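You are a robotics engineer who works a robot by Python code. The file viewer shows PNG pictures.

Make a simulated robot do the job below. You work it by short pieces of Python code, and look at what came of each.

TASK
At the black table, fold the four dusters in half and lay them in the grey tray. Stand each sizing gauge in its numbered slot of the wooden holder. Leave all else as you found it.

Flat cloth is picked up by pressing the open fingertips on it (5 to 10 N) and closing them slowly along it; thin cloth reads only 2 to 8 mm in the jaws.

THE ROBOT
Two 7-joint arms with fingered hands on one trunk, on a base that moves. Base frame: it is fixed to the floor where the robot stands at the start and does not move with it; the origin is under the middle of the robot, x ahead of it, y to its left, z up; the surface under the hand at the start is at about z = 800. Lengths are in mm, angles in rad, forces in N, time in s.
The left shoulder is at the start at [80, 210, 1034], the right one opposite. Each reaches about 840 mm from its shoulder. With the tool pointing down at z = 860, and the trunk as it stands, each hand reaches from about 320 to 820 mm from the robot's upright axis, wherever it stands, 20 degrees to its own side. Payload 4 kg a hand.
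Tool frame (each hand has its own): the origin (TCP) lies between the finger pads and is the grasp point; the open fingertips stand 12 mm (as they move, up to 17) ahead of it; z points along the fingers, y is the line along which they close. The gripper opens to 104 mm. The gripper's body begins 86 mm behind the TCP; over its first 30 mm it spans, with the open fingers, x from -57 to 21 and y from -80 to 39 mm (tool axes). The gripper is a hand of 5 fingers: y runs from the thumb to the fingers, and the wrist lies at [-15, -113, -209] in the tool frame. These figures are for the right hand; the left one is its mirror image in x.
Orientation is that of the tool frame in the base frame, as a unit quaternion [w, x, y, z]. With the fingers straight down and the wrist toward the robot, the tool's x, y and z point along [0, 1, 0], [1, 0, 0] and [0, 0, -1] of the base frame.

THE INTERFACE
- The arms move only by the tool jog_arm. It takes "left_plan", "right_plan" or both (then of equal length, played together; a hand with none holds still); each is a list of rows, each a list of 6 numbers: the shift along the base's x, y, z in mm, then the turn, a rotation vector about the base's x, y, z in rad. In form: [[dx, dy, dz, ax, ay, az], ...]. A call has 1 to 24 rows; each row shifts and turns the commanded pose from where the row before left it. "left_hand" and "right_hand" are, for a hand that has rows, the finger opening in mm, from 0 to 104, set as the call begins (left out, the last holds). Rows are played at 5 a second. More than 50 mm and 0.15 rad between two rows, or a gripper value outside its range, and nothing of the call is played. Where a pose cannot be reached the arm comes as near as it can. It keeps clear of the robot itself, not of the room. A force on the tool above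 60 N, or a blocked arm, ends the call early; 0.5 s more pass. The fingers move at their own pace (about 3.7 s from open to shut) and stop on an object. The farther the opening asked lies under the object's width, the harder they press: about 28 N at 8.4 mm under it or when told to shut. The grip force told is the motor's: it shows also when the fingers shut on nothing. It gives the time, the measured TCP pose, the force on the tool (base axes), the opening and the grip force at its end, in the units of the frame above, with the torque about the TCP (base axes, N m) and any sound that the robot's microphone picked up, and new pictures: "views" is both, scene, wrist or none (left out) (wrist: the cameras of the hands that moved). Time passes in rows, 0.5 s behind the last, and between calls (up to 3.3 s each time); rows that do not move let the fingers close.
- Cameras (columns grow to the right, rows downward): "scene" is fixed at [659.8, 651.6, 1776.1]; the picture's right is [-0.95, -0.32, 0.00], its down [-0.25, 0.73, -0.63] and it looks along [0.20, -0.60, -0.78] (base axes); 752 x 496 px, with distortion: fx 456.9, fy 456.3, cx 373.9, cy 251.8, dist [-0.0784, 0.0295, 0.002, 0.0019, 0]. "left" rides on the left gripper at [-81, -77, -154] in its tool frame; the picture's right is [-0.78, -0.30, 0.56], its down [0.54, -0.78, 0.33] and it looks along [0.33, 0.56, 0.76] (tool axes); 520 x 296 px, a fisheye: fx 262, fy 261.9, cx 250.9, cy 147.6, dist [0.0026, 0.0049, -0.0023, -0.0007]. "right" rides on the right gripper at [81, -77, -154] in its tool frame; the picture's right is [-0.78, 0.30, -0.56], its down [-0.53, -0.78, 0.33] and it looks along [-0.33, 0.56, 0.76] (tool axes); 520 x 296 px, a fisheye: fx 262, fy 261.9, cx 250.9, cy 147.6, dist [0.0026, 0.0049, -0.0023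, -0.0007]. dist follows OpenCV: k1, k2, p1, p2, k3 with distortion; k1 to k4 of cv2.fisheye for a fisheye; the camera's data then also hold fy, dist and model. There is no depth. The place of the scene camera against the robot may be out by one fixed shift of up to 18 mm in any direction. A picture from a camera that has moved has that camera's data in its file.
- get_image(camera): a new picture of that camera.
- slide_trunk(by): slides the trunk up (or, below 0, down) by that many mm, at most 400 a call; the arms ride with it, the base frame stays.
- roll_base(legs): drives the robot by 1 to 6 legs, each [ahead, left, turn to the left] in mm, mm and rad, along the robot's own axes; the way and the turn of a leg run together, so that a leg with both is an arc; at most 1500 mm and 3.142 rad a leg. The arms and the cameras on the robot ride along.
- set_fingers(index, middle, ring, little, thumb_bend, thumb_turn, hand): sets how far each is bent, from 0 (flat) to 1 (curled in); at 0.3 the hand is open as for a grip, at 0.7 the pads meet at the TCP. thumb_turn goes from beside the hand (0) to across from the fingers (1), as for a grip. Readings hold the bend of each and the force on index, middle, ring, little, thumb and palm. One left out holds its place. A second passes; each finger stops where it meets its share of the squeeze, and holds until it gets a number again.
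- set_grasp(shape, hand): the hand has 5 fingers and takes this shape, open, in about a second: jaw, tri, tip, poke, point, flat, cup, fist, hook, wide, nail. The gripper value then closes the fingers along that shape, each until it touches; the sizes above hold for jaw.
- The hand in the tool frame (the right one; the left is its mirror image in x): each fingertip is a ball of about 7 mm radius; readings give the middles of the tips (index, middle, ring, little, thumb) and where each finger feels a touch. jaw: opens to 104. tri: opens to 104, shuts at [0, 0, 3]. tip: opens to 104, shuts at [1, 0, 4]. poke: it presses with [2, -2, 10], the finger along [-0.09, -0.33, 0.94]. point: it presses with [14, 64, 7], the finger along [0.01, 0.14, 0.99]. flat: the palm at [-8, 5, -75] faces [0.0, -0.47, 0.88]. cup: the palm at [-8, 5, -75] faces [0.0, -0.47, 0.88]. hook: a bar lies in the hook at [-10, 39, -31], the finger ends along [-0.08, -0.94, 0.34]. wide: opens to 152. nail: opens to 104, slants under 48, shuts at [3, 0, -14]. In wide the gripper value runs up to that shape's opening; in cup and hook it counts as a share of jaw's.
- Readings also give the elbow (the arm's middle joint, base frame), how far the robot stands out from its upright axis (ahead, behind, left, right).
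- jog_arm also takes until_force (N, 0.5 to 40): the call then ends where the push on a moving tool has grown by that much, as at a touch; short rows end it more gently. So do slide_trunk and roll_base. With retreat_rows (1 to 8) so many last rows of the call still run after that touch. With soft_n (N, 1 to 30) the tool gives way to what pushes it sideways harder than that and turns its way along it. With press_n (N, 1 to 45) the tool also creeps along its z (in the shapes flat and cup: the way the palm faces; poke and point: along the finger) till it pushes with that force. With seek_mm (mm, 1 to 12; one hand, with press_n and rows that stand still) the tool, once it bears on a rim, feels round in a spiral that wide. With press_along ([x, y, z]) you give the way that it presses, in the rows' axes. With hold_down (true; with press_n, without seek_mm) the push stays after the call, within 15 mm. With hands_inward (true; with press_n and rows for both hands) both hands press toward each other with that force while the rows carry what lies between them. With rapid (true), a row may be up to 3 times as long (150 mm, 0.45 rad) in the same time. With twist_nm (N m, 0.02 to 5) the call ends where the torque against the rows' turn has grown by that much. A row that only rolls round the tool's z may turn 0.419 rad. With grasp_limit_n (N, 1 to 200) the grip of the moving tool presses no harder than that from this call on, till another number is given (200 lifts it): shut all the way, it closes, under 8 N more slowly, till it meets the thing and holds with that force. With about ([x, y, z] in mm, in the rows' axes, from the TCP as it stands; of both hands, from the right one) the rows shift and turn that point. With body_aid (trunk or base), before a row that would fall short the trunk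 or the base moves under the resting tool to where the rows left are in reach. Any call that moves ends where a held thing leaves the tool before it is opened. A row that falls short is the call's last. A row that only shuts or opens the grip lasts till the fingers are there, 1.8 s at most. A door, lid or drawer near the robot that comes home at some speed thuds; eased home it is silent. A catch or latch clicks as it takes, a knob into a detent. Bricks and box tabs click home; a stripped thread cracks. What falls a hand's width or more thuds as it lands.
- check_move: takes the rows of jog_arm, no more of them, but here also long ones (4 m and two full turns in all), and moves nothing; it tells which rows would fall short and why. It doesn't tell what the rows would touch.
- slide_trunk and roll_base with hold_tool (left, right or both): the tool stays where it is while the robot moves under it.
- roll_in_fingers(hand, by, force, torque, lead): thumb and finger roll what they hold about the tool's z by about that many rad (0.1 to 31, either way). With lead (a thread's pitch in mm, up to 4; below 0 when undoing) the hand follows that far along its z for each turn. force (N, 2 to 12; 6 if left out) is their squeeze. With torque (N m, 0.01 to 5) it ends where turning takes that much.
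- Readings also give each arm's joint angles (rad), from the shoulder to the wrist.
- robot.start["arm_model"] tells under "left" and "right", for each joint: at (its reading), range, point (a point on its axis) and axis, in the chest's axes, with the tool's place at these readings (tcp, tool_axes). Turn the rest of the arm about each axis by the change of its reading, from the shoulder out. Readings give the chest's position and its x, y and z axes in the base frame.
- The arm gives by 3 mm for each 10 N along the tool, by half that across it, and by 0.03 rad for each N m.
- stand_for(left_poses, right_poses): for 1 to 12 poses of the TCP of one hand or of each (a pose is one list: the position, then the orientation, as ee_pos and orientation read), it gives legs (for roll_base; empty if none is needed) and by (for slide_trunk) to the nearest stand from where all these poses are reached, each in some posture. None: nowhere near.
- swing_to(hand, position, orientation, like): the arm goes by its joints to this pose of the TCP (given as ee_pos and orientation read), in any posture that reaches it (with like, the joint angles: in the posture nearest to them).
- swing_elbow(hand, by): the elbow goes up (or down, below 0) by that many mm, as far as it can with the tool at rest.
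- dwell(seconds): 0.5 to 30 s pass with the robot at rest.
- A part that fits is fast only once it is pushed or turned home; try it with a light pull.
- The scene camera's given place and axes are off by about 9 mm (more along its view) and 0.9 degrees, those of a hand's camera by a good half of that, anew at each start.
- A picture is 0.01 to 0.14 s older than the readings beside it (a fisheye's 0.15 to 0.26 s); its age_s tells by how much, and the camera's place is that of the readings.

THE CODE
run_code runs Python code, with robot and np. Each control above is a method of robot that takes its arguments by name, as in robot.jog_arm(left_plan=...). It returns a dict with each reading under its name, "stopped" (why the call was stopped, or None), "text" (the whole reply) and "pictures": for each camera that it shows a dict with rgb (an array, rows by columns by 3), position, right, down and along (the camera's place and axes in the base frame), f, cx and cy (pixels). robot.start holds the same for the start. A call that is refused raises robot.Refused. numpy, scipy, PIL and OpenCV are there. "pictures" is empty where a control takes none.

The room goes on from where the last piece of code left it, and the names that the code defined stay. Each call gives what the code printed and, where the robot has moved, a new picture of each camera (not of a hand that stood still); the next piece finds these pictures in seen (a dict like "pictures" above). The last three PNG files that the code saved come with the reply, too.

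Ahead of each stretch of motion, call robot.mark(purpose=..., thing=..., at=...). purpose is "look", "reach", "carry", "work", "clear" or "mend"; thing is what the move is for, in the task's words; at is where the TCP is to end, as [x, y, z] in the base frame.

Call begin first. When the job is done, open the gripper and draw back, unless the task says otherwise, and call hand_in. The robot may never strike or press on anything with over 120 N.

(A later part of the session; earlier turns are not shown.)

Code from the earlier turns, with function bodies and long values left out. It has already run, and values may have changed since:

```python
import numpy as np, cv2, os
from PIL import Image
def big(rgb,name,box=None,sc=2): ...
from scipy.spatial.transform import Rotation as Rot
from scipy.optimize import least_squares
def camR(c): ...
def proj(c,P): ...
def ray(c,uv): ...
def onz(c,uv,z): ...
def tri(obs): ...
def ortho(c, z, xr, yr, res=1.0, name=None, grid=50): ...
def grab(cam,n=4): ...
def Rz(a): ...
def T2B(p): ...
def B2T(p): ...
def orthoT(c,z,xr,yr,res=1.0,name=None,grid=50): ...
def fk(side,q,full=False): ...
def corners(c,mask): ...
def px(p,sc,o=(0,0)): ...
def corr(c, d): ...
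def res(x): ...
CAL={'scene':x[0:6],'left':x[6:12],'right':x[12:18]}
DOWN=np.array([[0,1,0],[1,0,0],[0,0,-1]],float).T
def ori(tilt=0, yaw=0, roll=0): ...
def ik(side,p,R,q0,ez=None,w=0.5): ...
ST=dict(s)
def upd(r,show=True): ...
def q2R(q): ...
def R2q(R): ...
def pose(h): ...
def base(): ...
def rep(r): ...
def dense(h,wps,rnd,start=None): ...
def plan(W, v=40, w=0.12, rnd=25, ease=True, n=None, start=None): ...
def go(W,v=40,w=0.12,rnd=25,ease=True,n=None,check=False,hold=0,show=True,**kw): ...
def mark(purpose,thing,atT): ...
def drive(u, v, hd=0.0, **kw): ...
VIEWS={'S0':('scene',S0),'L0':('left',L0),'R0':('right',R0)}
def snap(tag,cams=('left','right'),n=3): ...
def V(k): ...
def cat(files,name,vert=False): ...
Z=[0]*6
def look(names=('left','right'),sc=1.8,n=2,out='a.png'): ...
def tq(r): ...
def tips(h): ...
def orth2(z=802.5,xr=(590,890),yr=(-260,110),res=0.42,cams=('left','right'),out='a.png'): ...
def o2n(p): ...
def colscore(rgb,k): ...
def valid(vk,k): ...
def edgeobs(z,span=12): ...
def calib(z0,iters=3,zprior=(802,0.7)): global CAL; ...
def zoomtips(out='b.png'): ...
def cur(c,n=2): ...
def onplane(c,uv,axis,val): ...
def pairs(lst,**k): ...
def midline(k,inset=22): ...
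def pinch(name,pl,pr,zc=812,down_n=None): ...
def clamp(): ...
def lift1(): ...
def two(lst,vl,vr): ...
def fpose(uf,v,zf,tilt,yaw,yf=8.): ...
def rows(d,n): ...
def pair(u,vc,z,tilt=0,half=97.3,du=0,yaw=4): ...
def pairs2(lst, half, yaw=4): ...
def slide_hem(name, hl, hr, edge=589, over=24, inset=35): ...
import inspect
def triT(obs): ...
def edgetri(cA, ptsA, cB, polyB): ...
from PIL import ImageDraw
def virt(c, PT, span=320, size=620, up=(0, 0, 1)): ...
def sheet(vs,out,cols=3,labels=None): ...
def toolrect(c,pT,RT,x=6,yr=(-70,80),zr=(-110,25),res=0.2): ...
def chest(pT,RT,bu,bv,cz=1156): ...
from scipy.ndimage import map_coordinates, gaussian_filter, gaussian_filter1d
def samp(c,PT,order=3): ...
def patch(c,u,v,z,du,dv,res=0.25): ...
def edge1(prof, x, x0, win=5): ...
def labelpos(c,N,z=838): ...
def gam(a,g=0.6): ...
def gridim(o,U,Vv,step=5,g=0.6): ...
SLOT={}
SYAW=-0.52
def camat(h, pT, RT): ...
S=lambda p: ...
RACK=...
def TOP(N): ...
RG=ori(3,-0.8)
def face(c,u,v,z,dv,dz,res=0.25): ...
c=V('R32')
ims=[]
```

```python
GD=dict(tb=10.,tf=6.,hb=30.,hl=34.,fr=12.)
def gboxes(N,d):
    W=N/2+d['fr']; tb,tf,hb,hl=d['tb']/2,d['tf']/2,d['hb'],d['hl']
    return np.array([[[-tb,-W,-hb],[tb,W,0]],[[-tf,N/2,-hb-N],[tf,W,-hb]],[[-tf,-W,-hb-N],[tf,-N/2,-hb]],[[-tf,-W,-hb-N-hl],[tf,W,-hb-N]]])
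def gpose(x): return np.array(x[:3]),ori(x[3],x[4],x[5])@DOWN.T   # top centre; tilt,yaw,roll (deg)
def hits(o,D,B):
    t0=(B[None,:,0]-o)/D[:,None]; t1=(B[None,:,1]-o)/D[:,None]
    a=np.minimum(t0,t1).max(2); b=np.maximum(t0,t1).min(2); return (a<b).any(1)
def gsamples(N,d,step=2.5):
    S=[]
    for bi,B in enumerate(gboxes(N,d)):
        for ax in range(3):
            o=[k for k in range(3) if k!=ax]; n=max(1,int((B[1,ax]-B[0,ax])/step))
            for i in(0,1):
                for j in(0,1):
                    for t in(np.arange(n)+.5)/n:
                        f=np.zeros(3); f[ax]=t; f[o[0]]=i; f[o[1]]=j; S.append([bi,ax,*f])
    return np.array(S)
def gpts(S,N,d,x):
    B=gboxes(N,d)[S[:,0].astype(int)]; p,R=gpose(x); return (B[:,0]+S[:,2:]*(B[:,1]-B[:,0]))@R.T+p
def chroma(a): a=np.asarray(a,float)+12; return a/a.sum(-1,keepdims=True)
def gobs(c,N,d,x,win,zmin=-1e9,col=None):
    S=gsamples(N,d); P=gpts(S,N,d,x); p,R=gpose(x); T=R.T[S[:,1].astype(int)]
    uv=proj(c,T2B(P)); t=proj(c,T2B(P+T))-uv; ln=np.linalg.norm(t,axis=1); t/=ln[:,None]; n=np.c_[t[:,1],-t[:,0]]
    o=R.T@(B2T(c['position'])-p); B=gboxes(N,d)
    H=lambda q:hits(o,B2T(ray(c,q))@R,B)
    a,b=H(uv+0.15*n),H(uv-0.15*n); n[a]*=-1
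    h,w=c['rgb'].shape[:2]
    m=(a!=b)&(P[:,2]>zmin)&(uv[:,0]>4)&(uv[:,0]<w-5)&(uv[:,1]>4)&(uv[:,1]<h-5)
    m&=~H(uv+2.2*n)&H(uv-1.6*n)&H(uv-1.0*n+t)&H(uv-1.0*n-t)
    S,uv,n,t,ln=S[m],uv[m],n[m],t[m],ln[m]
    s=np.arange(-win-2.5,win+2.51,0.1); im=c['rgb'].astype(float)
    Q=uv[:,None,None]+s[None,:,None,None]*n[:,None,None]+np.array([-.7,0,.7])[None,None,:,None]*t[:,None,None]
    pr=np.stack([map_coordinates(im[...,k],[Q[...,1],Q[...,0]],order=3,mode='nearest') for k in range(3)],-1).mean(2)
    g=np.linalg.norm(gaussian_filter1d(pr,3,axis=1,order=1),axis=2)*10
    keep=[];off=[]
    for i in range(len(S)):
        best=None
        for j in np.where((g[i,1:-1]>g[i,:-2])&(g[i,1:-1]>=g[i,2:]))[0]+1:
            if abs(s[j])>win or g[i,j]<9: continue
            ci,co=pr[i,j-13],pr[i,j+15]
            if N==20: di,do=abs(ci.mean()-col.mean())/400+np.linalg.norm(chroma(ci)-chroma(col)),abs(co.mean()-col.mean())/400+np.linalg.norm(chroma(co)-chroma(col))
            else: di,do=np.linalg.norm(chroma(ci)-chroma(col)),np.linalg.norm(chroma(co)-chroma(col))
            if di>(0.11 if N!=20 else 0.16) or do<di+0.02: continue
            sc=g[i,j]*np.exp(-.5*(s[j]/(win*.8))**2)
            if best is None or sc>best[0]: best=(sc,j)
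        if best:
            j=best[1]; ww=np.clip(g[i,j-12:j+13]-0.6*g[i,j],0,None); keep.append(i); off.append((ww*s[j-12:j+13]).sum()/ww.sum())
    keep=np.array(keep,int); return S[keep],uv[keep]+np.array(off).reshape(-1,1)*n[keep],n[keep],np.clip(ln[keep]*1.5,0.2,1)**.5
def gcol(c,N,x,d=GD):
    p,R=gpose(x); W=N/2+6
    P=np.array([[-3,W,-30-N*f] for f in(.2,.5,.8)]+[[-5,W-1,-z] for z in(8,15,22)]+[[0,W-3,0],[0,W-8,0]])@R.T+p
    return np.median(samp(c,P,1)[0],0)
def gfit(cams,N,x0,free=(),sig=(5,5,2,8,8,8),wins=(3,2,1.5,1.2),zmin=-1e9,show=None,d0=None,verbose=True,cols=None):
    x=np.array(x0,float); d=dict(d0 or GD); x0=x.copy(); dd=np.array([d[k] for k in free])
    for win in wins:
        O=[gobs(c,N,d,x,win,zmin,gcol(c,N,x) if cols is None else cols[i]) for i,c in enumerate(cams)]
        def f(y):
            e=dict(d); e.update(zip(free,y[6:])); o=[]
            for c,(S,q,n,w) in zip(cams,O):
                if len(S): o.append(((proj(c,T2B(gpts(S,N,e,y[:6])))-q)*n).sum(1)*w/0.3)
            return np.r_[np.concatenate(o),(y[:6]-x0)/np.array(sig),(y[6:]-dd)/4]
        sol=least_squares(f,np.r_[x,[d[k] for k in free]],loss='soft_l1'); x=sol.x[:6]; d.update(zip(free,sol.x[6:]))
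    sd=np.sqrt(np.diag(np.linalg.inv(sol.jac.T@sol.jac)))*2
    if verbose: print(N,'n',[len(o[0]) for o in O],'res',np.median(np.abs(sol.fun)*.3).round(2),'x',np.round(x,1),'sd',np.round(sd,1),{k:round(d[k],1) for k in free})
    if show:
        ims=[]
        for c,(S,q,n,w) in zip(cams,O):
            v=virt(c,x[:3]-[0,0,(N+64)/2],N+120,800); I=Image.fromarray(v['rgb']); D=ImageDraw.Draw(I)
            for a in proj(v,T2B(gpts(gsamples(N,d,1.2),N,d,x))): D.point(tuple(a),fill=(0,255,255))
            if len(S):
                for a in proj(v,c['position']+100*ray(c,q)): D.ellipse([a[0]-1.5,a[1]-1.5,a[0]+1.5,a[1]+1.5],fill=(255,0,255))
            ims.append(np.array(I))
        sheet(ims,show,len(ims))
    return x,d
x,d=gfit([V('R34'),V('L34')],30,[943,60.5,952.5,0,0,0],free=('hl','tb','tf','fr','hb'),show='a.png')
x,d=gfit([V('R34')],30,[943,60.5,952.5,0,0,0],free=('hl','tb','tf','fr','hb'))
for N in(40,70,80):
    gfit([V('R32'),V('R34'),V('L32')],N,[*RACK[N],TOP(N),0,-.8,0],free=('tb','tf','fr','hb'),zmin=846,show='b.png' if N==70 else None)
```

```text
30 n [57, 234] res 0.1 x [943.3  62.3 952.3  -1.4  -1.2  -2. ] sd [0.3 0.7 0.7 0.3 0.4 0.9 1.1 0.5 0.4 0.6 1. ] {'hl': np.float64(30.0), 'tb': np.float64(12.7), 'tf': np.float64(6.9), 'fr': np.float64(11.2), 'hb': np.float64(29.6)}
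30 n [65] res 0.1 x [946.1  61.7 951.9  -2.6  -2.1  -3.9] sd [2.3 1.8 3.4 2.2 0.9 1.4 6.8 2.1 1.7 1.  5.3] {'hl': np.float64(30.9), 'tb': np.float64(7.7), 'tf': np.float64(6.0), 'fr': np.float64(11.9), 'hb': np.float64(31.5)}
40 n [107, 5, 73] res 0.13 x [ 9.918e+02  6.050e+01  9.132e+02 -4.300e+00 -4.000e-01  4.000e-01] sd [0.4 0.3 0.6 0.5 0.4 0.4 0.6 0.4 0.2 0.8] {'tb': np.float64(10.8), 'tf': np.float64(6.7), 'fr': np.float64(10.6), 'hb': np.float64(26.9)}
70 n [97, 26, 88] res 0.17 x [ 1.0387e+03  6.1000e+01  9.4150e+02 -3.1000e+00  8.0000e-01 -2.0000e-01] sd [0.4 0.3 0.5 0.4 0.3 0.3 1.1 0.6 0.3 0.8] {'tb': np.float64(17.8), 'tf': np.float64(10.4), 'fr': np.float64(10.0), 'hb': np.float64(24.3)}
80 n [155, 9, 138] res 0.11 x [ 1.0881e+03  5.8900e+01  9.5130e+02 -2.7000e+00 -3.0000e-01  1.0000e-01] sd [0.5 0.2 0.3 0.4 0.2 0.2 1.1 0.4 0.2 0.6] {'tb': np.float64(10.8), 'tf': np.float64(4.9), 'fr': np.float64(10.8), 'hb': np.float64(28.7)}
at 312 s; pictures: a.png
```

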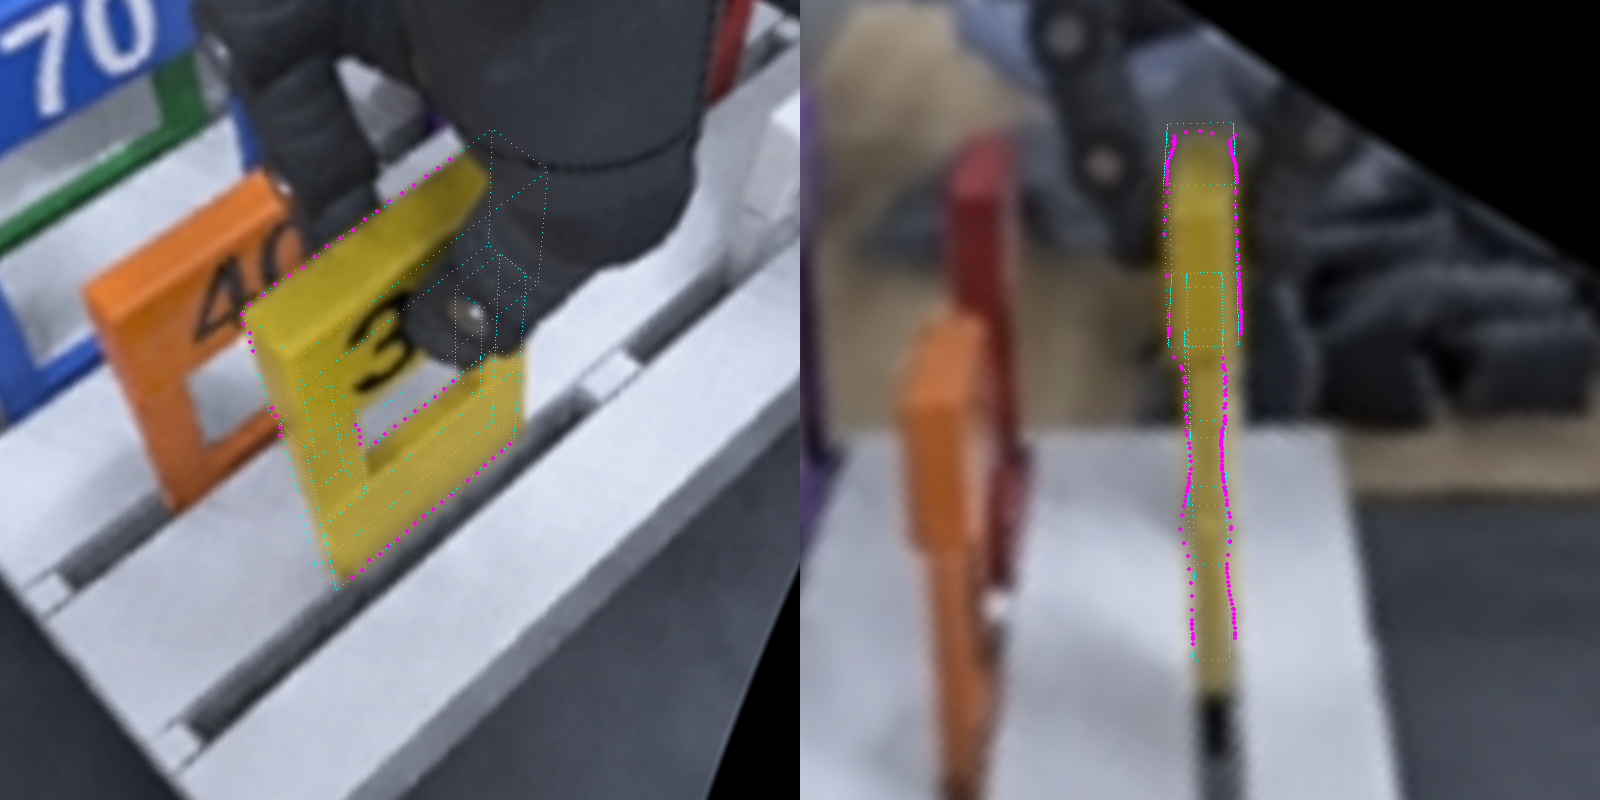

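```python
def HP(a,b,N): # point in the frame of slot N
    return SLOT[N]+Rz(np.radians(SYAW))@np.array([a,b,0.])
# label outline relative to its slot, from the close views
for k in('R31','L31'):
  for N in(30,40,50,80,90):
    u,v,_=SLOT[N]; o,ok,U,Vv=patch(V(k),u-18,v,838,20,34,0.2)
    if not ok.all(): continue
    pu=o[:,(np.abs(Vv-v)>18)&(np.abs(Vv-v)<22)].mean(1); pv=o[np.abs(U-u+18)<7].mean(0)
    print(k,N,np.round([edge1(pu,U,u-29.2,3)[0]-u,edge1(pu,U,u-6.8,1.2)[0]-u,edge1(pv,Vv,v+25,3)[0]-v,edge1(pv,Vv,v-25,3)[0]-v],1))
LE=[]
for N in SLOT:
    for b in np.arange(-21,22,3.5): LE.append((N,HP(-29.3,b,N),HP(-30.3,b,N)))
    for a in np.arange(-26,-9,2.5):
        for s_ in(1,-1): LE.append((N,HP(a,25.25*s_-0.15,N),HP(a,26.25*s_-0.15,N)))
LEP=np.array([e[1] for e in LE]); LEO=np.array([e[2] for e in LE]); LEN=np.array([e[0] for e in LE])
LEI=LEP-(LEO-LEP)*2.2; LET=LEP+np.cross(LEO-LEP,[0,0,1])
LCOL={20:(215,220,235),30:(205,185,50),40:(205,115,50),50:(165,45,50),60:(125,75,185),70:(65,115,220),80:(70,155,95),90:(225,150,200)}
def pnp(c,sp=1.5,sr=0.004,wins=(3,2,1.2),verbose=True):
    x=np.zeros(6); im=c['rgb'].astype(float); h,w=im.shape[:2]
    for win in wins:
        cc=corr(c,x); uv=proj(cc,T2B(LEP)); t=proj(cc,T2B(LET))-uv; t/=np.linalg.norm(t,axis=1)[:,None]; n=np.c_[t[:,1],-t[:,0]]
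        n*=np.sign(((proj(cc,T2B(LEO))-uv)*n).sum(1))[:,None]
        s=np.arange(-win-2.5,win+2.51,0.1); Q=uv[:,None]+s[None,:,None]*n[:,None]
        pr=np.stack([map_coordinates(im[...,k],[Q[...,1],Q[...,0]],order=3,mode='nearest') for k in range(3)],-1)
        g=np.linalg.norm(gaussian_filter1d(pr,3,axis=1,order=1),axis=2)*10; K=[];F=[]
        for i in range(len(uv)):
            if not(4<uv[i,0]<w-5 and 4<uv[i,1]<h-5): continue
            for j in sorted(np.where((g[i,1:-1]>g[i,:-2])&(g[i,1:-1]>=g[i,2:]))[0]+1,key=lambda j:-g[i,j]):
                if abs(s[j])>win or g[i,j]<10: continue
                if np.linalg.norm(chroma(pr[i,j-13])-chroma(LCOL[LEN[i]]))>0.075 or np.linalg.norm(chroma(pr[i,j+20])-chroma((175,140,100)))>0.06: continue
                ww=np.clip(g[i,j-12:j+13]-0.6*g[i,j],0,None); K.append(i); F.append((ww*s[j-12:j+13]).sum()/ww.sum()); break
        K=np.array(K,int); q=uv[K]+np.array(F).reshape(-1,1)*n[K]
        f=lambda y:np.r_[((proj(corr(c,y),T2B(LEP[K]))-q)*n[K]).sum(1)/0.35,y[:3]/sp,y[3:]/sr]
        sol=least_squares(f,x,loss='soft_l1',x_scale=[1,1,1,.004,.004,.004]); x=sol.x
    cc=corr(c,x)
    if verbose:
        sh={N:np.round((B2T(onz(c,proj(cc,T2B(SLOT[N])),838))[0]-SLOT[N])[:2],1).tolist() for N in(20,50,60,90)}
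        print('pnp',dict(zip(*[a.tolist() for a in np.unique(LEN[K],return_counts=True)])),'res',np.median(np.abs(sol.fun)*.35).round(2),np.round(x[:3],1),np.round(x[3:],4),'slots seen off by',sh)
    return cc,x
for k in('R31','L31','L32','L33','L34','R32','R33','R34'): print(k,end=' '); pnp(V(k))
```

```text
R31 40 [-29.1  -4.8  25.6 -25. ]
R31 50 [-29.   -5.2  25.2 -24.9]
R31 80 [-28.9  -4.9  25.2 -25.1]
R31 90 [-29.3  -5.1  25.5 -23.6]
L31 30 [-29.4  -5.6  24.5 -26.3]
L31 40 [-29.3  -5.   24.4 -26.2]
L31 50 [-29.2  -5.2  24.2 -26. ]
L31 80 [-29.   -5.   24.1 -25.9]
L31 90 [-29.3  -5.2  24.3 -26.2]
R31 pnp {20: 12, 30: 27, 40: 27, 50: 24, 70: 9, 80: 27, 90: 22} res 0.11 [-1.   1.1 -0.3] [0.0036 0.0043 0.0007] slots seen off by {20: [0.0, 0.4], 50: [0.2, 0.2], 60: [0.0, -0.1], 90: [0.0, 0.2]}
L31 pnp {20: 11, 30: 27, 40: 27, 50: 24, 70: 7, 80: 27, 90: 27} res 0.1 [-0.7  1.2  0.7] [ 0.0026  0.0012 -0.0009] slots seen off by {20: [-0.1, -1.0], 50: [0.1, -0.8], 60: [0.1, -1.2], 90: [0.1, -0.9]}
L32 pnp {20: 25, 30: 4, 40: 22, 50: 17, 60: 16, 70: 18, 80: 17, 90: 27} res 0.12 [1.6 0.5 0.9] [ 0.0002 -0.0121  0.01  ] slots seen off by {20: [-0.8, -5.9], 50: [1.3, -5.3], 60: [-1.0, -12.3], 90: [2.6, -11.2]}
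L33 pnp {20: 17, 40: 21, 50: 17, 60: 21, 70: 19, 80: 17, 90: 27} res 0.11 [-1.9  0.4  0.2] [0.0026 0.0003 0.0021] slots seen off by {20: [-0.8, -2.8], 50: [-0.5, -2.2], 60: [-0.7, -3.5], 90: [-0.3, -2.6]}
L34 pnp {20: 25, 30: 7, 40: 21, 50: 17, 60: 15, 70: 19, 80: 17, 90: 27} res 0.12 [-1.6  0.6  0.4] [ 0.0024 -0.0003  0.0016] slots seen off by {20: [-0.8, -2.8], 50: [-0.3, -2.3], 60: [-0.8, -3.7], 90: [-0.2, -3.0]}
R32 pnp {40: 8, 60: 17, 70: 26, 80: 23, 90: 27} res 0.09 [ 1.3  3.5 -2.9] [ 0.0056 -0.0003  0.0019] slots seen off by {20: [2.3, -2.3], 50: [-0.1, -3.3], 60: [2.2, -0.4], 90: [0.1, -1.0]}
R33 pnp {60: 11, 70: 27, 80: 23, 90: 18} res 0.09 [2.9 4.7 0.7] [0.0048 0.0006 0.0006] slots seen off by {20: [2.1, 4.4], 50: [1.4, 3.3], 60: [1.9, 4.6], 90: [1.3, 3.9]}
R34 pnp {40: 1, 60: 8, 70: 11, 80: 8, 90: 13} res 0.14 [-1.7  1.9  0.9] [-0.0003  0.0005 -0.0022] slots seen off by {20: [3.0, 3.5], 50: [4.8, 3.4], 60: [2.7, 1.7], 90: [4.3, 1.6]}
at 312 s; pictures: none, as the robot has not moved
```

```python
cp=B2T(V('R31')['position']); k_=(cp[2]-840.2)/(cp[2]-838); print(cp,k_)
for N in SLOT: SLOT[N]=cp+(SLOT[N]+[0.1,0.15,0]-cp)*k_
print({N:np.round(p,1).tolist() for N,p in SLOT.items()})
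LE=[]
for N in SLOT:
    for b in np.arange(-21,22,3.5): LE.append((N,HP(-28.95,b,N),HP(-29.95,b,N)))
    for a in np.arange(-26,-9,2.5):
        for s_ in(1,-1): LE.append((N,HP(a,25*s_,N),HP(a,26*s_,N)))
LEP=np.array([e[1] for e in LE]); LEO=np.array([e[2] for e in LE]); LET=LEP+np.cross(LEO-LEP,[0,0,1])
src=inspect.getsource(pnp).replace(',838))',',840.2))'); exec(src)
snap('35',n=6)
for k in('R31','L31','L33','L35','R33','R35','L10','R17'): print(k,end=' '); pnp(V(k))
```

```text
[ 961.74004123  356.84677839 1061.03339321] 0.9901360062350653
{20: [954.1, 420.6, 840.2], 60: [952.8, 280.6, 840.2], 30: [1001.1, 420.3, 840.2], 70: [999.9, 280.3, 840.2], 40: [1048.1, 420.0, 840.2], 80: [1046.9, 280.0, 840.2], 50: [1095.2, 419.7, 840.2], 90: [1093.9, 279.7, 840.2]}
R31 pnp {20: 12, 30: 27, 40: 27, 50: 24, 70: 9, 80: 27, 90: 22} res 0.11 [-1.1  0.8 -0.2] [0.0036 0.0042 0.0007] slots seen off by {20: [-0.1, 0.1], 50: [-0.0, -0.1], 60: [-0.1, -0.4], 90: [-0.1, -0.1]}
L31 pnp {20: 11, 30: 27, 40: 27, 50: 24, 70: 7, 80: 27, 90: 27} res 0.09 [-0.7  0.9  0.7] [ 0.0025  0.0013 -0.0009] slots seen off by {20: [-0.3, -0.8], 50: [-0.1, -0.6], 60: [-0.1, -0.9], 90: [-0.1, -0.6]}
L33 pnp {20: 16, 40: 19, 50: 17, 60: 20, 70: 18, 80: 16, 90: 27} res 0.11 [0.4 0.2 1.4] [0.0028 0.0003 0.0021] slots seen off by {20: [-1.1, -0.1], 50: [-0.7, 0.5], 60: [-1.0, -0.8], 90: [-0.6, 0.1]}
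L35 pnp {20: 26, 30: 8, 40: 20, 50: 17, 60: 15, 70: 20, 80: 17, 90: 27} res 0.11 [0.7 0.3 1.7] [ 0.0023 -0.0001  0.0018] slots seen off by {20: [-1.1, -0.1], 50: [-0.5, 0.4], 60: [-1.0, -1.0], 90: [-0.4, -0.2]}
R33 pnp {60: 11, 70: 27, 80: 24, 90: 18} res 0.1 [1.5 2.4 0.6] [0.0048 0.0002 0.0006] slots seen off by {20: [0.8, 1.7], 50: [-0.0, 0.6], 60: [0.6, 2.0], 90: [-0.1, 1.3]}
R35 pnp {40: 7, 60: 15, 70: 26, 80: 24, 90: 27} res 0.1 [0.  2.8 2.9] [ 0.0014  0.0005 -0.0018] slots seen off by {20: [2.1, 6.2], 50: [3.8, 5.8], 60: [1.7, 4.3], 90: [3.4, 3.9]}
L10 pnp {20: 5, 50: 3, 60: 21, 70: 21, 80: 19, 90: 27} res 0.14 [ 1.  -1.9 -1.4] [-0.0023 -0.0007  0.0038] slots seen off by {20: [-0.9, 1.0], 50: [-1.0, 1.4], 60: [-0.2, 1.7], 90: [-0.1, 1.9]}
R17 pnp {20: 3, 30: 20, 40: 23, 50: 6, 80: 15, 90: 26} res 0.21 [0.8 1.  1. ] [0.0008 0.0012 0.003 ] slots seen off by {20: [-0.3, 0.7], 50: [-0.4, 1.1], 60: [0.1, 0.1], 90: [0.1, 0.7]}
at 312 s; pictures: none, as the robot has not moved
```

```python
RG2=ori(3,-0.4)
r=go({'right':[([947,190,950],RG),([1003,385,947],RG2),([1003,420,938],RG2)]},v=42,rnd=30,hold=1)
```

```text
t 314.9 stopped: None base [3.81734e+02 3.53159e+02 8.00000e-03]
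  left [1025.3  580.9  915. ] rot [-55.3   0.   -0. ] F [-3.7 -0.7  2. ] gap 22.8 grip 0.0 ff [0.0, 0.1, 0.0, 0.1, 0.0, 0.0] q [ 0.79  0.94 -0.86  1.01  1.6  -1.08  0.06] elb [614. 744. 969.]
  right [1003.7  419.3  937.4] rot [-0.4 -3.1 -0.5] F [-1.4 -1.1  0.5] gap 6.0 grip 13.6 ff [13.3, 0.0, 0.1, 0.1, 13.3, 0.1] q [-0.13  1.17 -0.9   1.12  0.3  -1.5   0.9 ] elb [ 734.  166. 1027.]
at 315 s; pictures: scene, right
```

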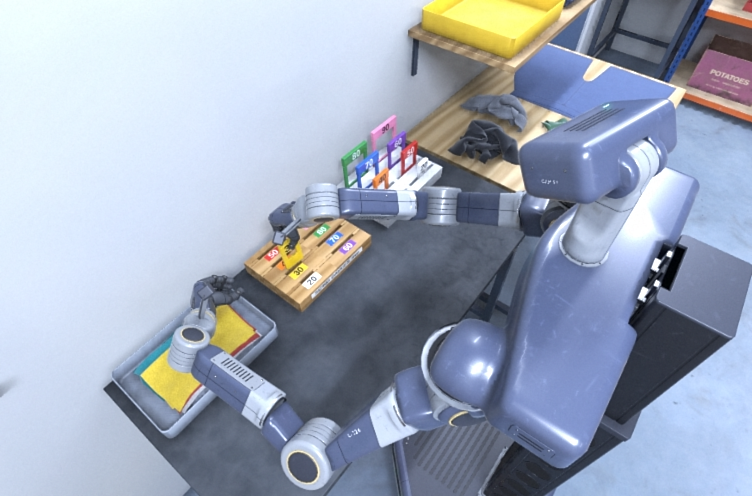

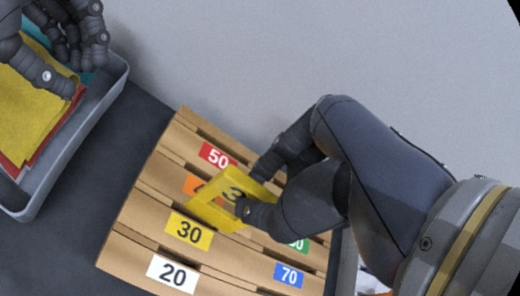

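```python
snap('36',n=6)
cr,_=pnp(V('R36')); cl,_=pnp(V('L36'))
GD['hl']=36
p,Rm=pose('right')
x,d=gfit([cr,cl],30,[p[0]-2,p[1]+.5,p[2]+8,0,-.5,0],free=('hl','tb','tf','fr','hb'),show='a.png')
```

```text
pnp {20: 24, 30: 22, 40: 14, 50: 12, 70: 19, 80: 11} res 0.12 [0.2 0.8 1.6] [0.0002 0.0004 0.0019] slots seen off by {20: [-0.3, 0.5], 50: [0.3, 0.7], 60: [-0.1, -0.4], 90: [0.6, -0.0]}
pnp {20: 8, 30: 5, 40: 13, 50: 9, 60: 2, 70: 14, 90: 26} res 0.09 [0.9 0.4 0.4] [ 0.0034 -0.0022  0.0018] slots seen off by {20: [-0.8, -0.1], 50: [-0.8, 0.3], 60: [-1.0, -0.9], 90: [-0.8, -0.2]}
30 n [105, 109] res 0.2 x [1003.1  420.5  945.    -1.3   -7.2   -4.5] sd [0.3 0.4 0.6 0.3 0.3 0.4 0.9 0.5 0.3 0.2 0.7] {'hl': np.float64(33.1), 'tb': np.float64(10.1), 'tf': np.float64(5.7), 'fr': np.float64(11.5), 'hb': np.float64(29.6)}
at 315 s; pictures: a.png
```

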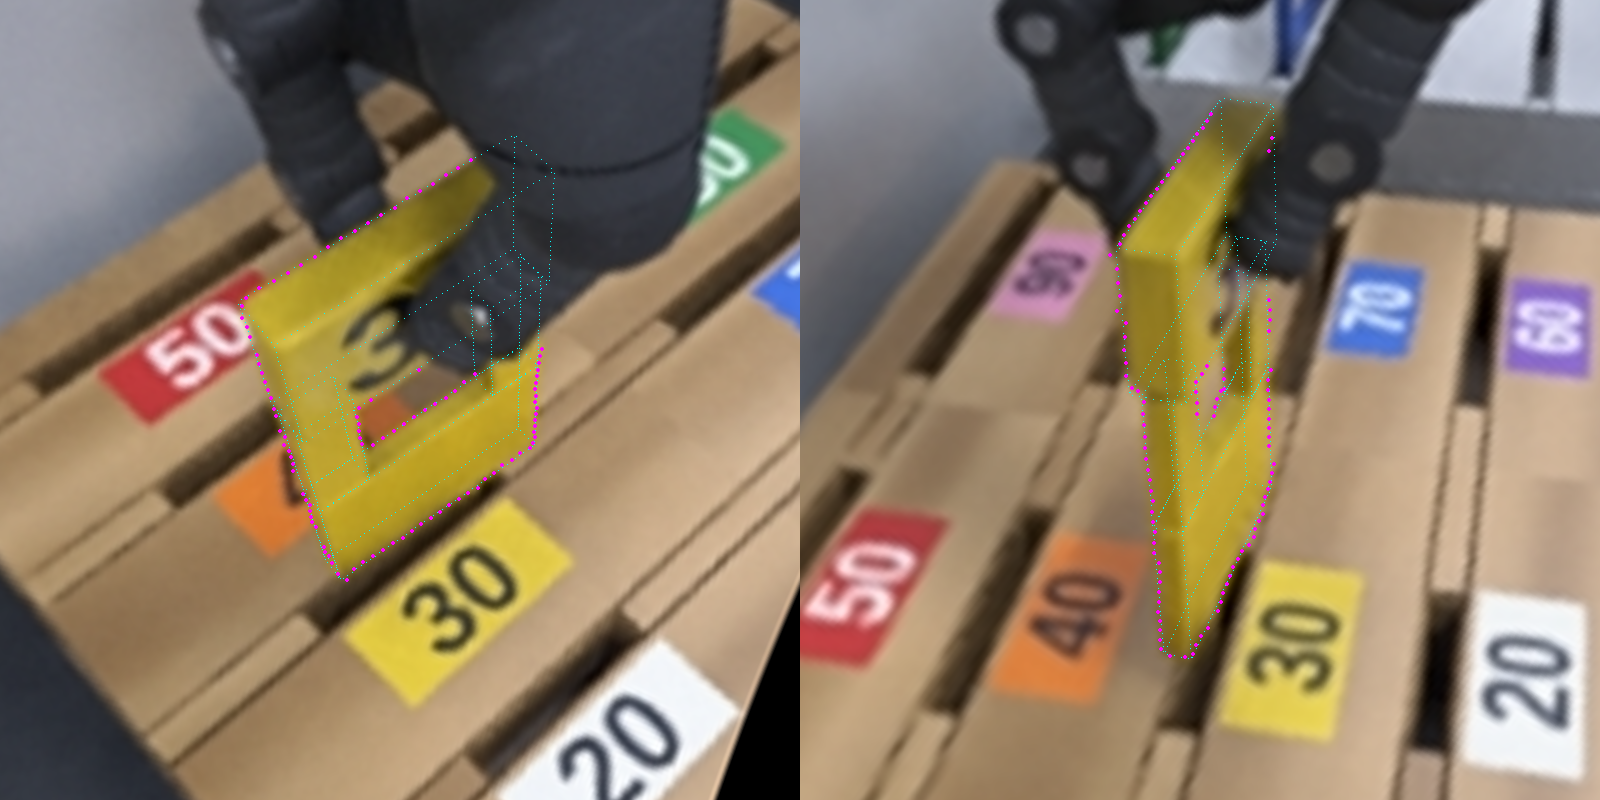

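```python
GD.update(hl=33.5,tb=10.,tf=5.8,fr=11.8,hb=30.)
def GH(N): return GD['hb']+N+GD['hl']
def gbot(N,x):
    p,R=gpose(x); W=N/2+GD['fr']; B=np.array([[0,W,-GH(N)],[0,0,-GH(N)],[0,-W,-GH(N)]])@R.T+p
    return np.round((B-SLOT[N])@Rz(np.radians(SYAW)),1)
def target(N,x,dz,lean=0):
    # tool pose that puts the gauge square over its slot, its foot dz above the top
    p,R=gpose(x); Rt=gpose([0,0,0,lean,SYAW,0])[1]; pt=SLOT[N]+[0,0,dz]+Rt@[0,0,GH(N)]
    M=Rt@R.T; P,Q=pose('right'); return pt+M@(P-p),M@Q
def inhand(x):
    p,R=gpose(x); P,Q=pose('right'); return Q.T@(p-P),Q.T@R
def predict(ih):
    P,Q=pose('right'); p=P+Q@ih[0]; R=Q@ih[1]
    f=lambda a:Rot.from_matrix(gpose([0,0,0,*a])[1]@R.T).as_rotvec()
    return np.r_[p,least_squares(f,[0,0,0]).x]
def measure(N,x0,tag=None,show='a.png',zmin=841,**k):
    a,b=grab('right',6),grab('left',6)
    if tag: VIEWS['R'+tag]=('right',a); VIEWS['L'+tag]=('left',b)
    cr,_=pnp(corr(a,CAL['right']),verbose=False); cl,_=pnp(corr(corr(b,CAL['left']),LC),sp=.7,sr=.003,verbose=False)
    x,_=gfit([cr,cl],N,x0,show=show,zmin=zmin,**k); print('foot (left, mid, right) from the slot:',gbot(N,x).tolist()); return x
LC=np.array([0.7,0.3,1.2,0.0026,-0.0003,0.0019])
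x=measure(30,x,show=None); IH=inhand(x)
P,Q=target(30,x,5); print(P,np.degrees(Rot.from_matrix(Q@DOWN.T).as_rotvec()))
r=go({'right':[(P,Q)]},n=4,hold=1)
```

```text
30 n [107, 111] res 0.22 x [ 1.0029e+03  4.2030e+02  9.4530e+02 -1.0000e+00 -7.2000e+00 -4.5000e+00] sd [0.2 0.3 0.3 0.2 0.2 0.3] {}
foot (left, mid, right) from the slot: [[2.4, 19.5, 9.8], [-0.7, -7.1, 11.9], [-3.8, -33.6, 14.0]]
[1002.17820714  420.04589324  930.75251756] [ 4.22919427 -4.42463825  6.0993981 ]
t 316.2 stopped: None base [3.81734e+02 3.53159e+02 8.00000e-03]
  left [1025.2  581.   915. ] rot [-55.3   0.   -0. ] F [-3.4 -0.7  1.8] gap 22.8 grip 0.0 ff [0.1, 0.0, 0.0, 0.0, 0.1, 0.0] q [ 0.79  0.94 -0.86  1.01  1.6  -1.08  0.06] elb [614. 744. 969.]
  right [1002.3  420.1  930.6] rot [ 4.1 -4.3  6.3] F [-0.7 -1.9  0.9] gap 6.3 grip 13.8 ff [12.6, 0.1, 0.0, 0.0, 12.8, 0.0] q [-0.05  1.09 -0.88  1.21  0.34 -1.39  0.81] elb [ 725.  145. 1007.]
at 316 s; pictures: scene, right
```

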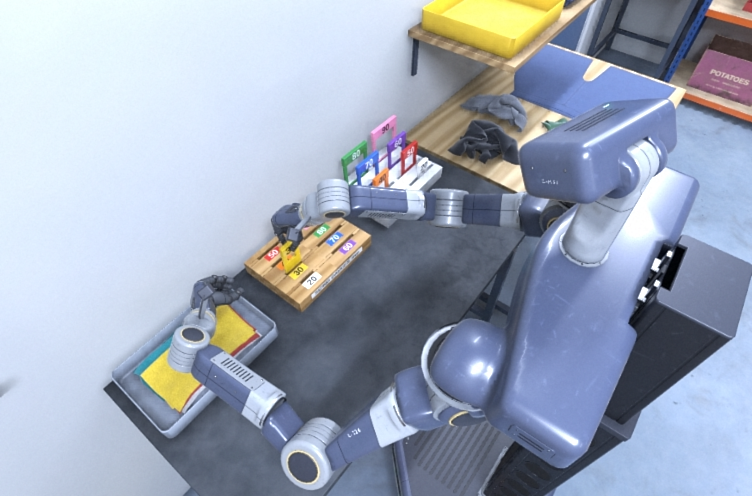

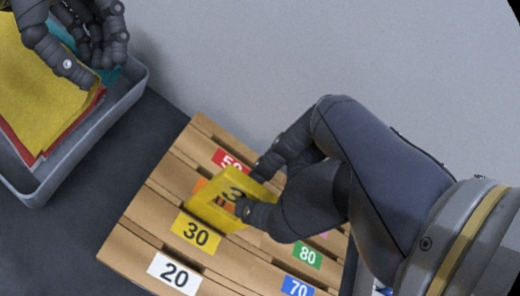

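```python
print(np.round(predict(IH),1)); x=measure(30,predict(IH),'37'); print(ST['right_fingertips'])
```

```text
[ 1.0012e+03  4.2040e+02  9.3850e+02 -1.0000e-01 -3.0000e-01 -1.0000e-01]
30 n [110, 105] res 0.17 x [ 1.0017e+03  4.1980e+02  9.3850e+02 -2.0000e-01  0.0000e+00 -2.0000e-01] sd [0.2 0.2 0.2 0.1 0.2 0.2] {}
foot (left, mid, right) from the slot: [[0.0, 26.0, 4.7], [0.3, -0.7, 4.8], [0.5, -27.5, 4.9]]
[[4.6, 8.4, 4.1], [-8.8, -3.0, -58.6], [-25.7, -5.7, -65.8], [-36.8, -6.3, -69.7], [0.7, -13.0, 3.0]]
at 316 s; pictures: a.png
```

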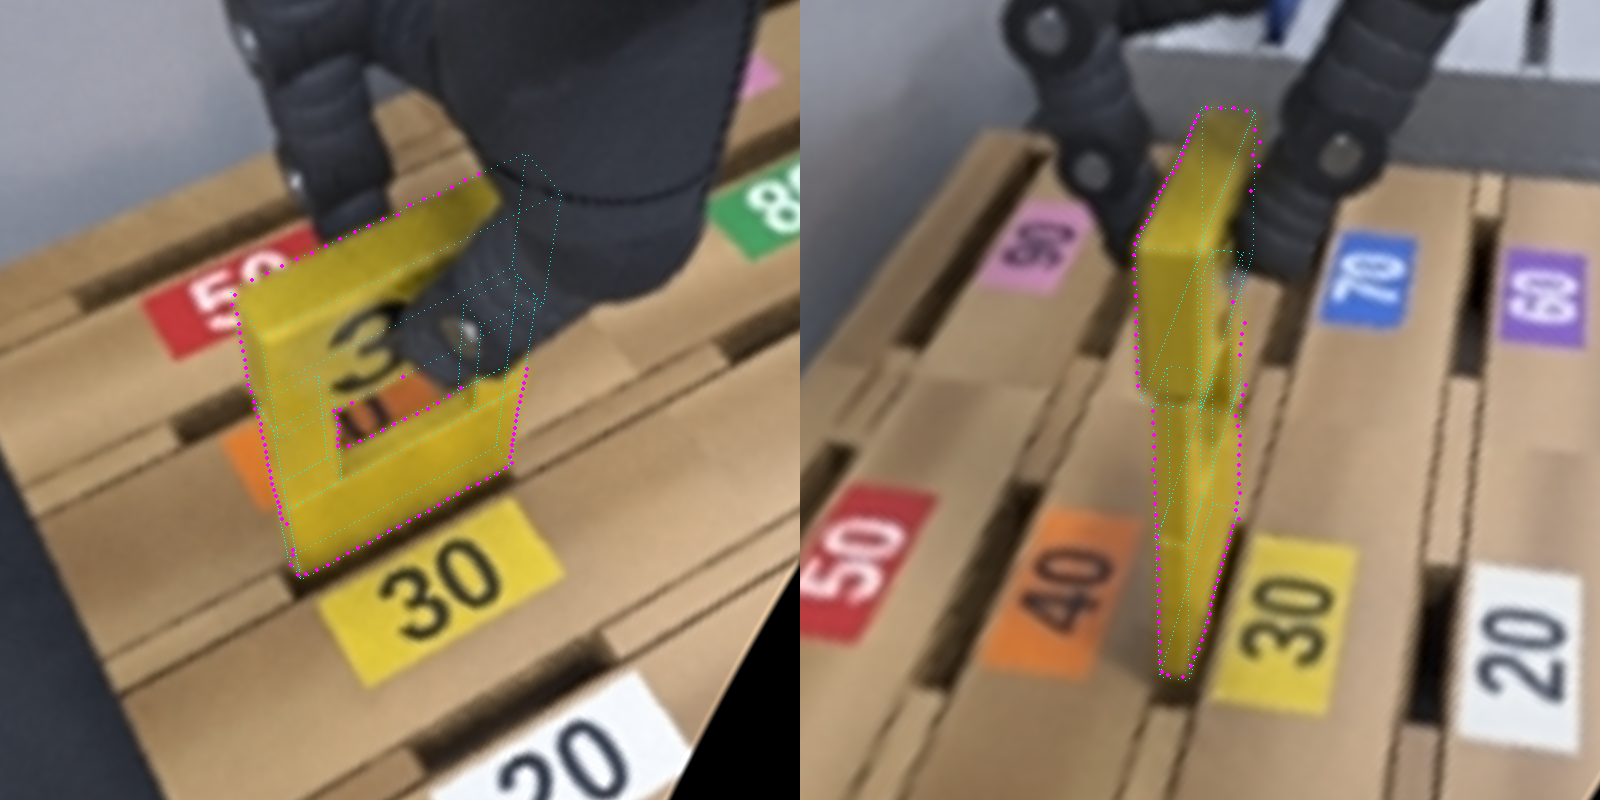

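```python
IH=inhand(x)
mark('carry','sizing gauge 30',[1002,420.6,894.5])
r=upd(robot.jog_arm(right_plan=rows([-0.3,0.6,-3],1)+rows([0,0,-28],7)+rows([0,0,-9],4),until_force=5))
print(np.round(predict(IH),1),ST['right_fingertips'])
print(r['text'][:400])
```

```text
t 317.6 stopped: stopped in row 5 (right hand): the force on the tool changed by as much as was asked; the commanded pose now lies on the row's line, as far along as the tool got base [3.81734e+02 3.53159e+02 6.00000e-03]
  left [1025.5  580.8  915.1] rot [-55.3   0.   -0. ] F [-4.1  0.2  1.5] gap 22.8 grip 0.1 ff [0.0, 0.1, 0.0, 0.0, 0.0, 0.1] q [ 0.79  0.94 -0.86  1.01  1.6  -1.08  0.06] elb [614. 744. 969.]
  right [1001.5  420.7  924. ] rot [ 4.3 -4.3  6.3] F [ 0.  -2.3  0.3] gap 5.7 grip 14.5 ff [11.4, 0.0, 0.0, 0.0, 11.4, 0.0] q [-0.05  1.08 -0.88  1.21  0.33 -1.38  0.81] elb [ 723.  145. 1003.]
[ 1.001e+03  4.204e+02  9.319e+02 -2.000e-01 -0.000e+00 -0.000e+00] [[13.0, 5.2, 4.1], [-8.8, -3.0, -58.6], [-25.7, -5.7, -65.8], [-36.8, -6.3, -69.7], [2.3, -12.4, 3.7]]
clock: 317.6
left_ee_pos: [1162.3, 195.0, 915.1]
left_orientation: [0.266, 0.726, 0.508, -0.38]
left_ft_force: [-3.8, 1.6, 1.5]
left_wrist_torque: [-0.1, -0.17, 0.37]
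left_finger_gap: 22.8
left_grip_force: 0.1
left_shape: jaw
left_bend: [0.61, 0.62, 0.62, 0.62, 0.61, 1.0]
left_finger forces: [0.0, 0.1, 0.0, 0.0, 0.0, 0.1]
left_fingertips: [[-6.6, 18.2, 4.1], [10.8, 18.4, 4.7], [28.3, 17.0, 0.4], [
at 318 s; pictures: scene, right
```

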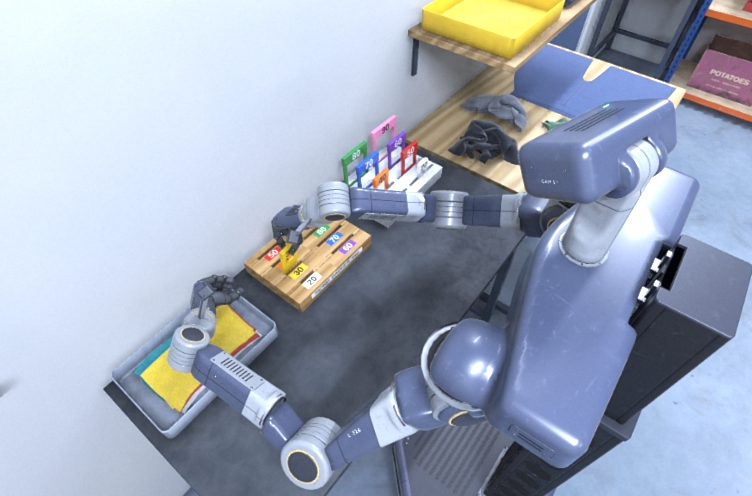

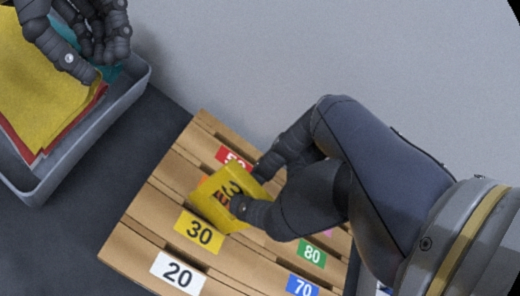

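```python
np.set_printoptions(suppress=True)
x=measure(30,predict(IH),'38',zmin=843)
```

```text
30 n [95, 60] res 0.27 x [996.2 423.4 939.1   2.9  -8.3   0.5] sd [0.4 0.2 0.5 0.2 0.4 0.3] {}
foot (left, mid, right) from the slot: [[3.5, 29.7, 5.7], [-0.1, 3.2, 5.5], [-3.8, -23.4, 5.3]]
at 318 s; pictures: a.png
```

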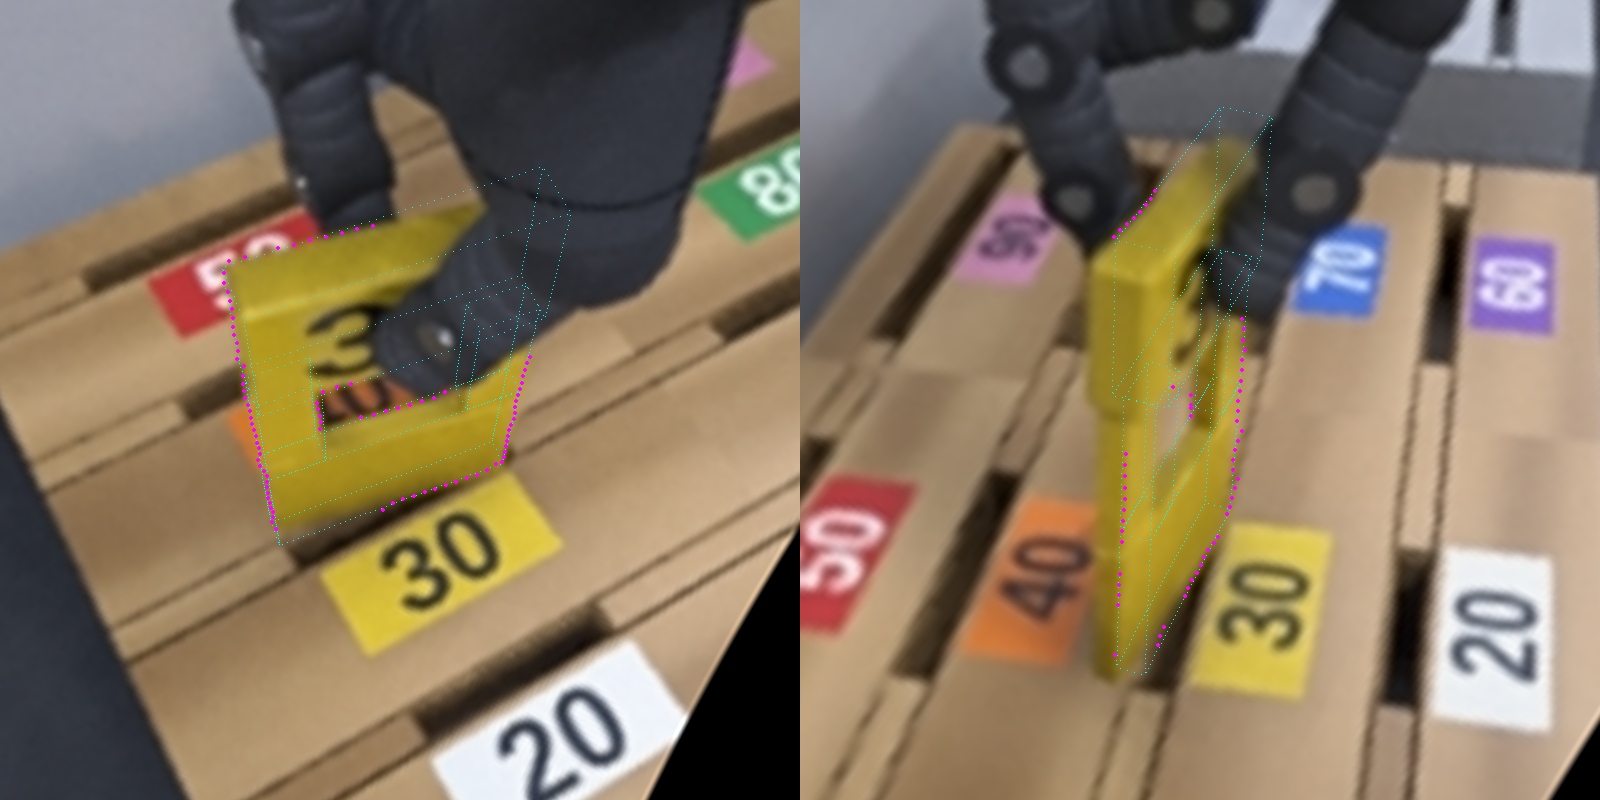

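```python
x=measure(30,[1003,423,934,0,-17,0],'38',zmin=838,wins=(5,4,3,2,1.5))
print(ST['right_fingertips'],ST['right_touch'],ST['right_bend'],ST['right_grip_force'])
```

```text
30 n [114, 117] res 0.19 x [998.7 422.9 934.1   3.2 -13.8   0.4] sd [0.2 0.2 0.3 0.1 0.2 0.2] {}
foot (left, mid, right) from the slot: [[9.0, 28.1, 0.7], [2.8, 2.1, 0.5], [-3.3, -24.0, 0.3]]
[[13.0, 5.2, 4.1], [-8.8, -3.0, -58.6], [-25.7, -5.7, -65.8], [-36.8, -6.3, -69.7], [2.3, -12.4, 3.7]] [[11.4, 1.9, 4.7], None, None, None, [4.8, -9.2, 2.5]] [0.7, 1.0, 1.0, 1.0, 0.66, 1.0] 14.5
at 318 s; pictures: a.png
```

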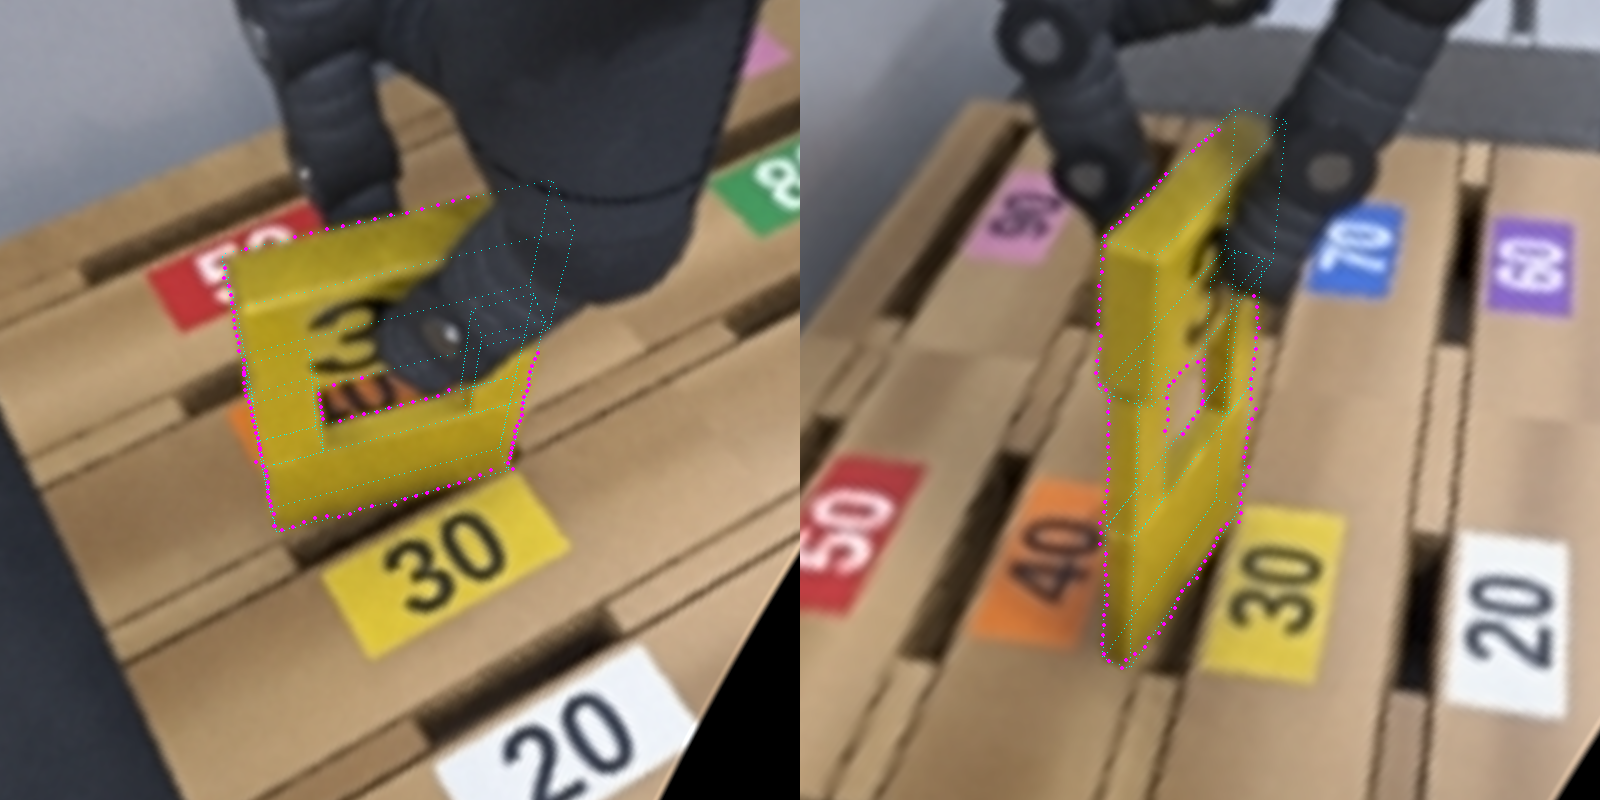

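```python
IH=inhand(x)
mark('mend','sizing gauge 30',[1002,420.6,931])
r=upd(robot.jog_arm(right_plan=rows([0,0,7],2)+[Z]*2,grasp_limit_n=6))
print(ST['right_fingertips'],ST['right_touch'],ST['right_bend'])
```

```text
t 318.8 stopped: None base [381.734 353.159   0.006]
  left [1025.3  580.9  915. ] rot [-55.3   0.   -0. ] F [-3.7  0.6  1.5] gap 22.8 grip 0.0 ff [0.0, 0.0, 0.0, 0.0, 0.0, 0.0] q [ 0.79  0.94 -0.86  1.01  1.6  -1.08  0.06] elb [614. 744. 969.]
  right [1001.7  420.2  931.1] rot [ 4.1 -4.3  6.3] F [ 0.2 -3.  -0.4] gap 6.0 grip 5.9 ff [5.9, 0.0, 0.1, 0.0, 5.7, 0.0] q [-0.05  1.09 -0.87  1.21  0.34 -1.4   0.81] elb [ 725.  146. 1007.]
[[0.7, 9.4, 5.3], [-8.8, -3.0, -58.6], [-25.7, -5.7, -65.8], [-36.8, -6.3, -69.7], [3.1, -12.6, 3.0]] [[2.2, 5.1, 3.5], None, None, None, [1.8, -7.9, 2.2]] [0.66, 1.0, 1.0, 1.0, 0.66, 1.0]
at 319 s; pictures: scene, right
```

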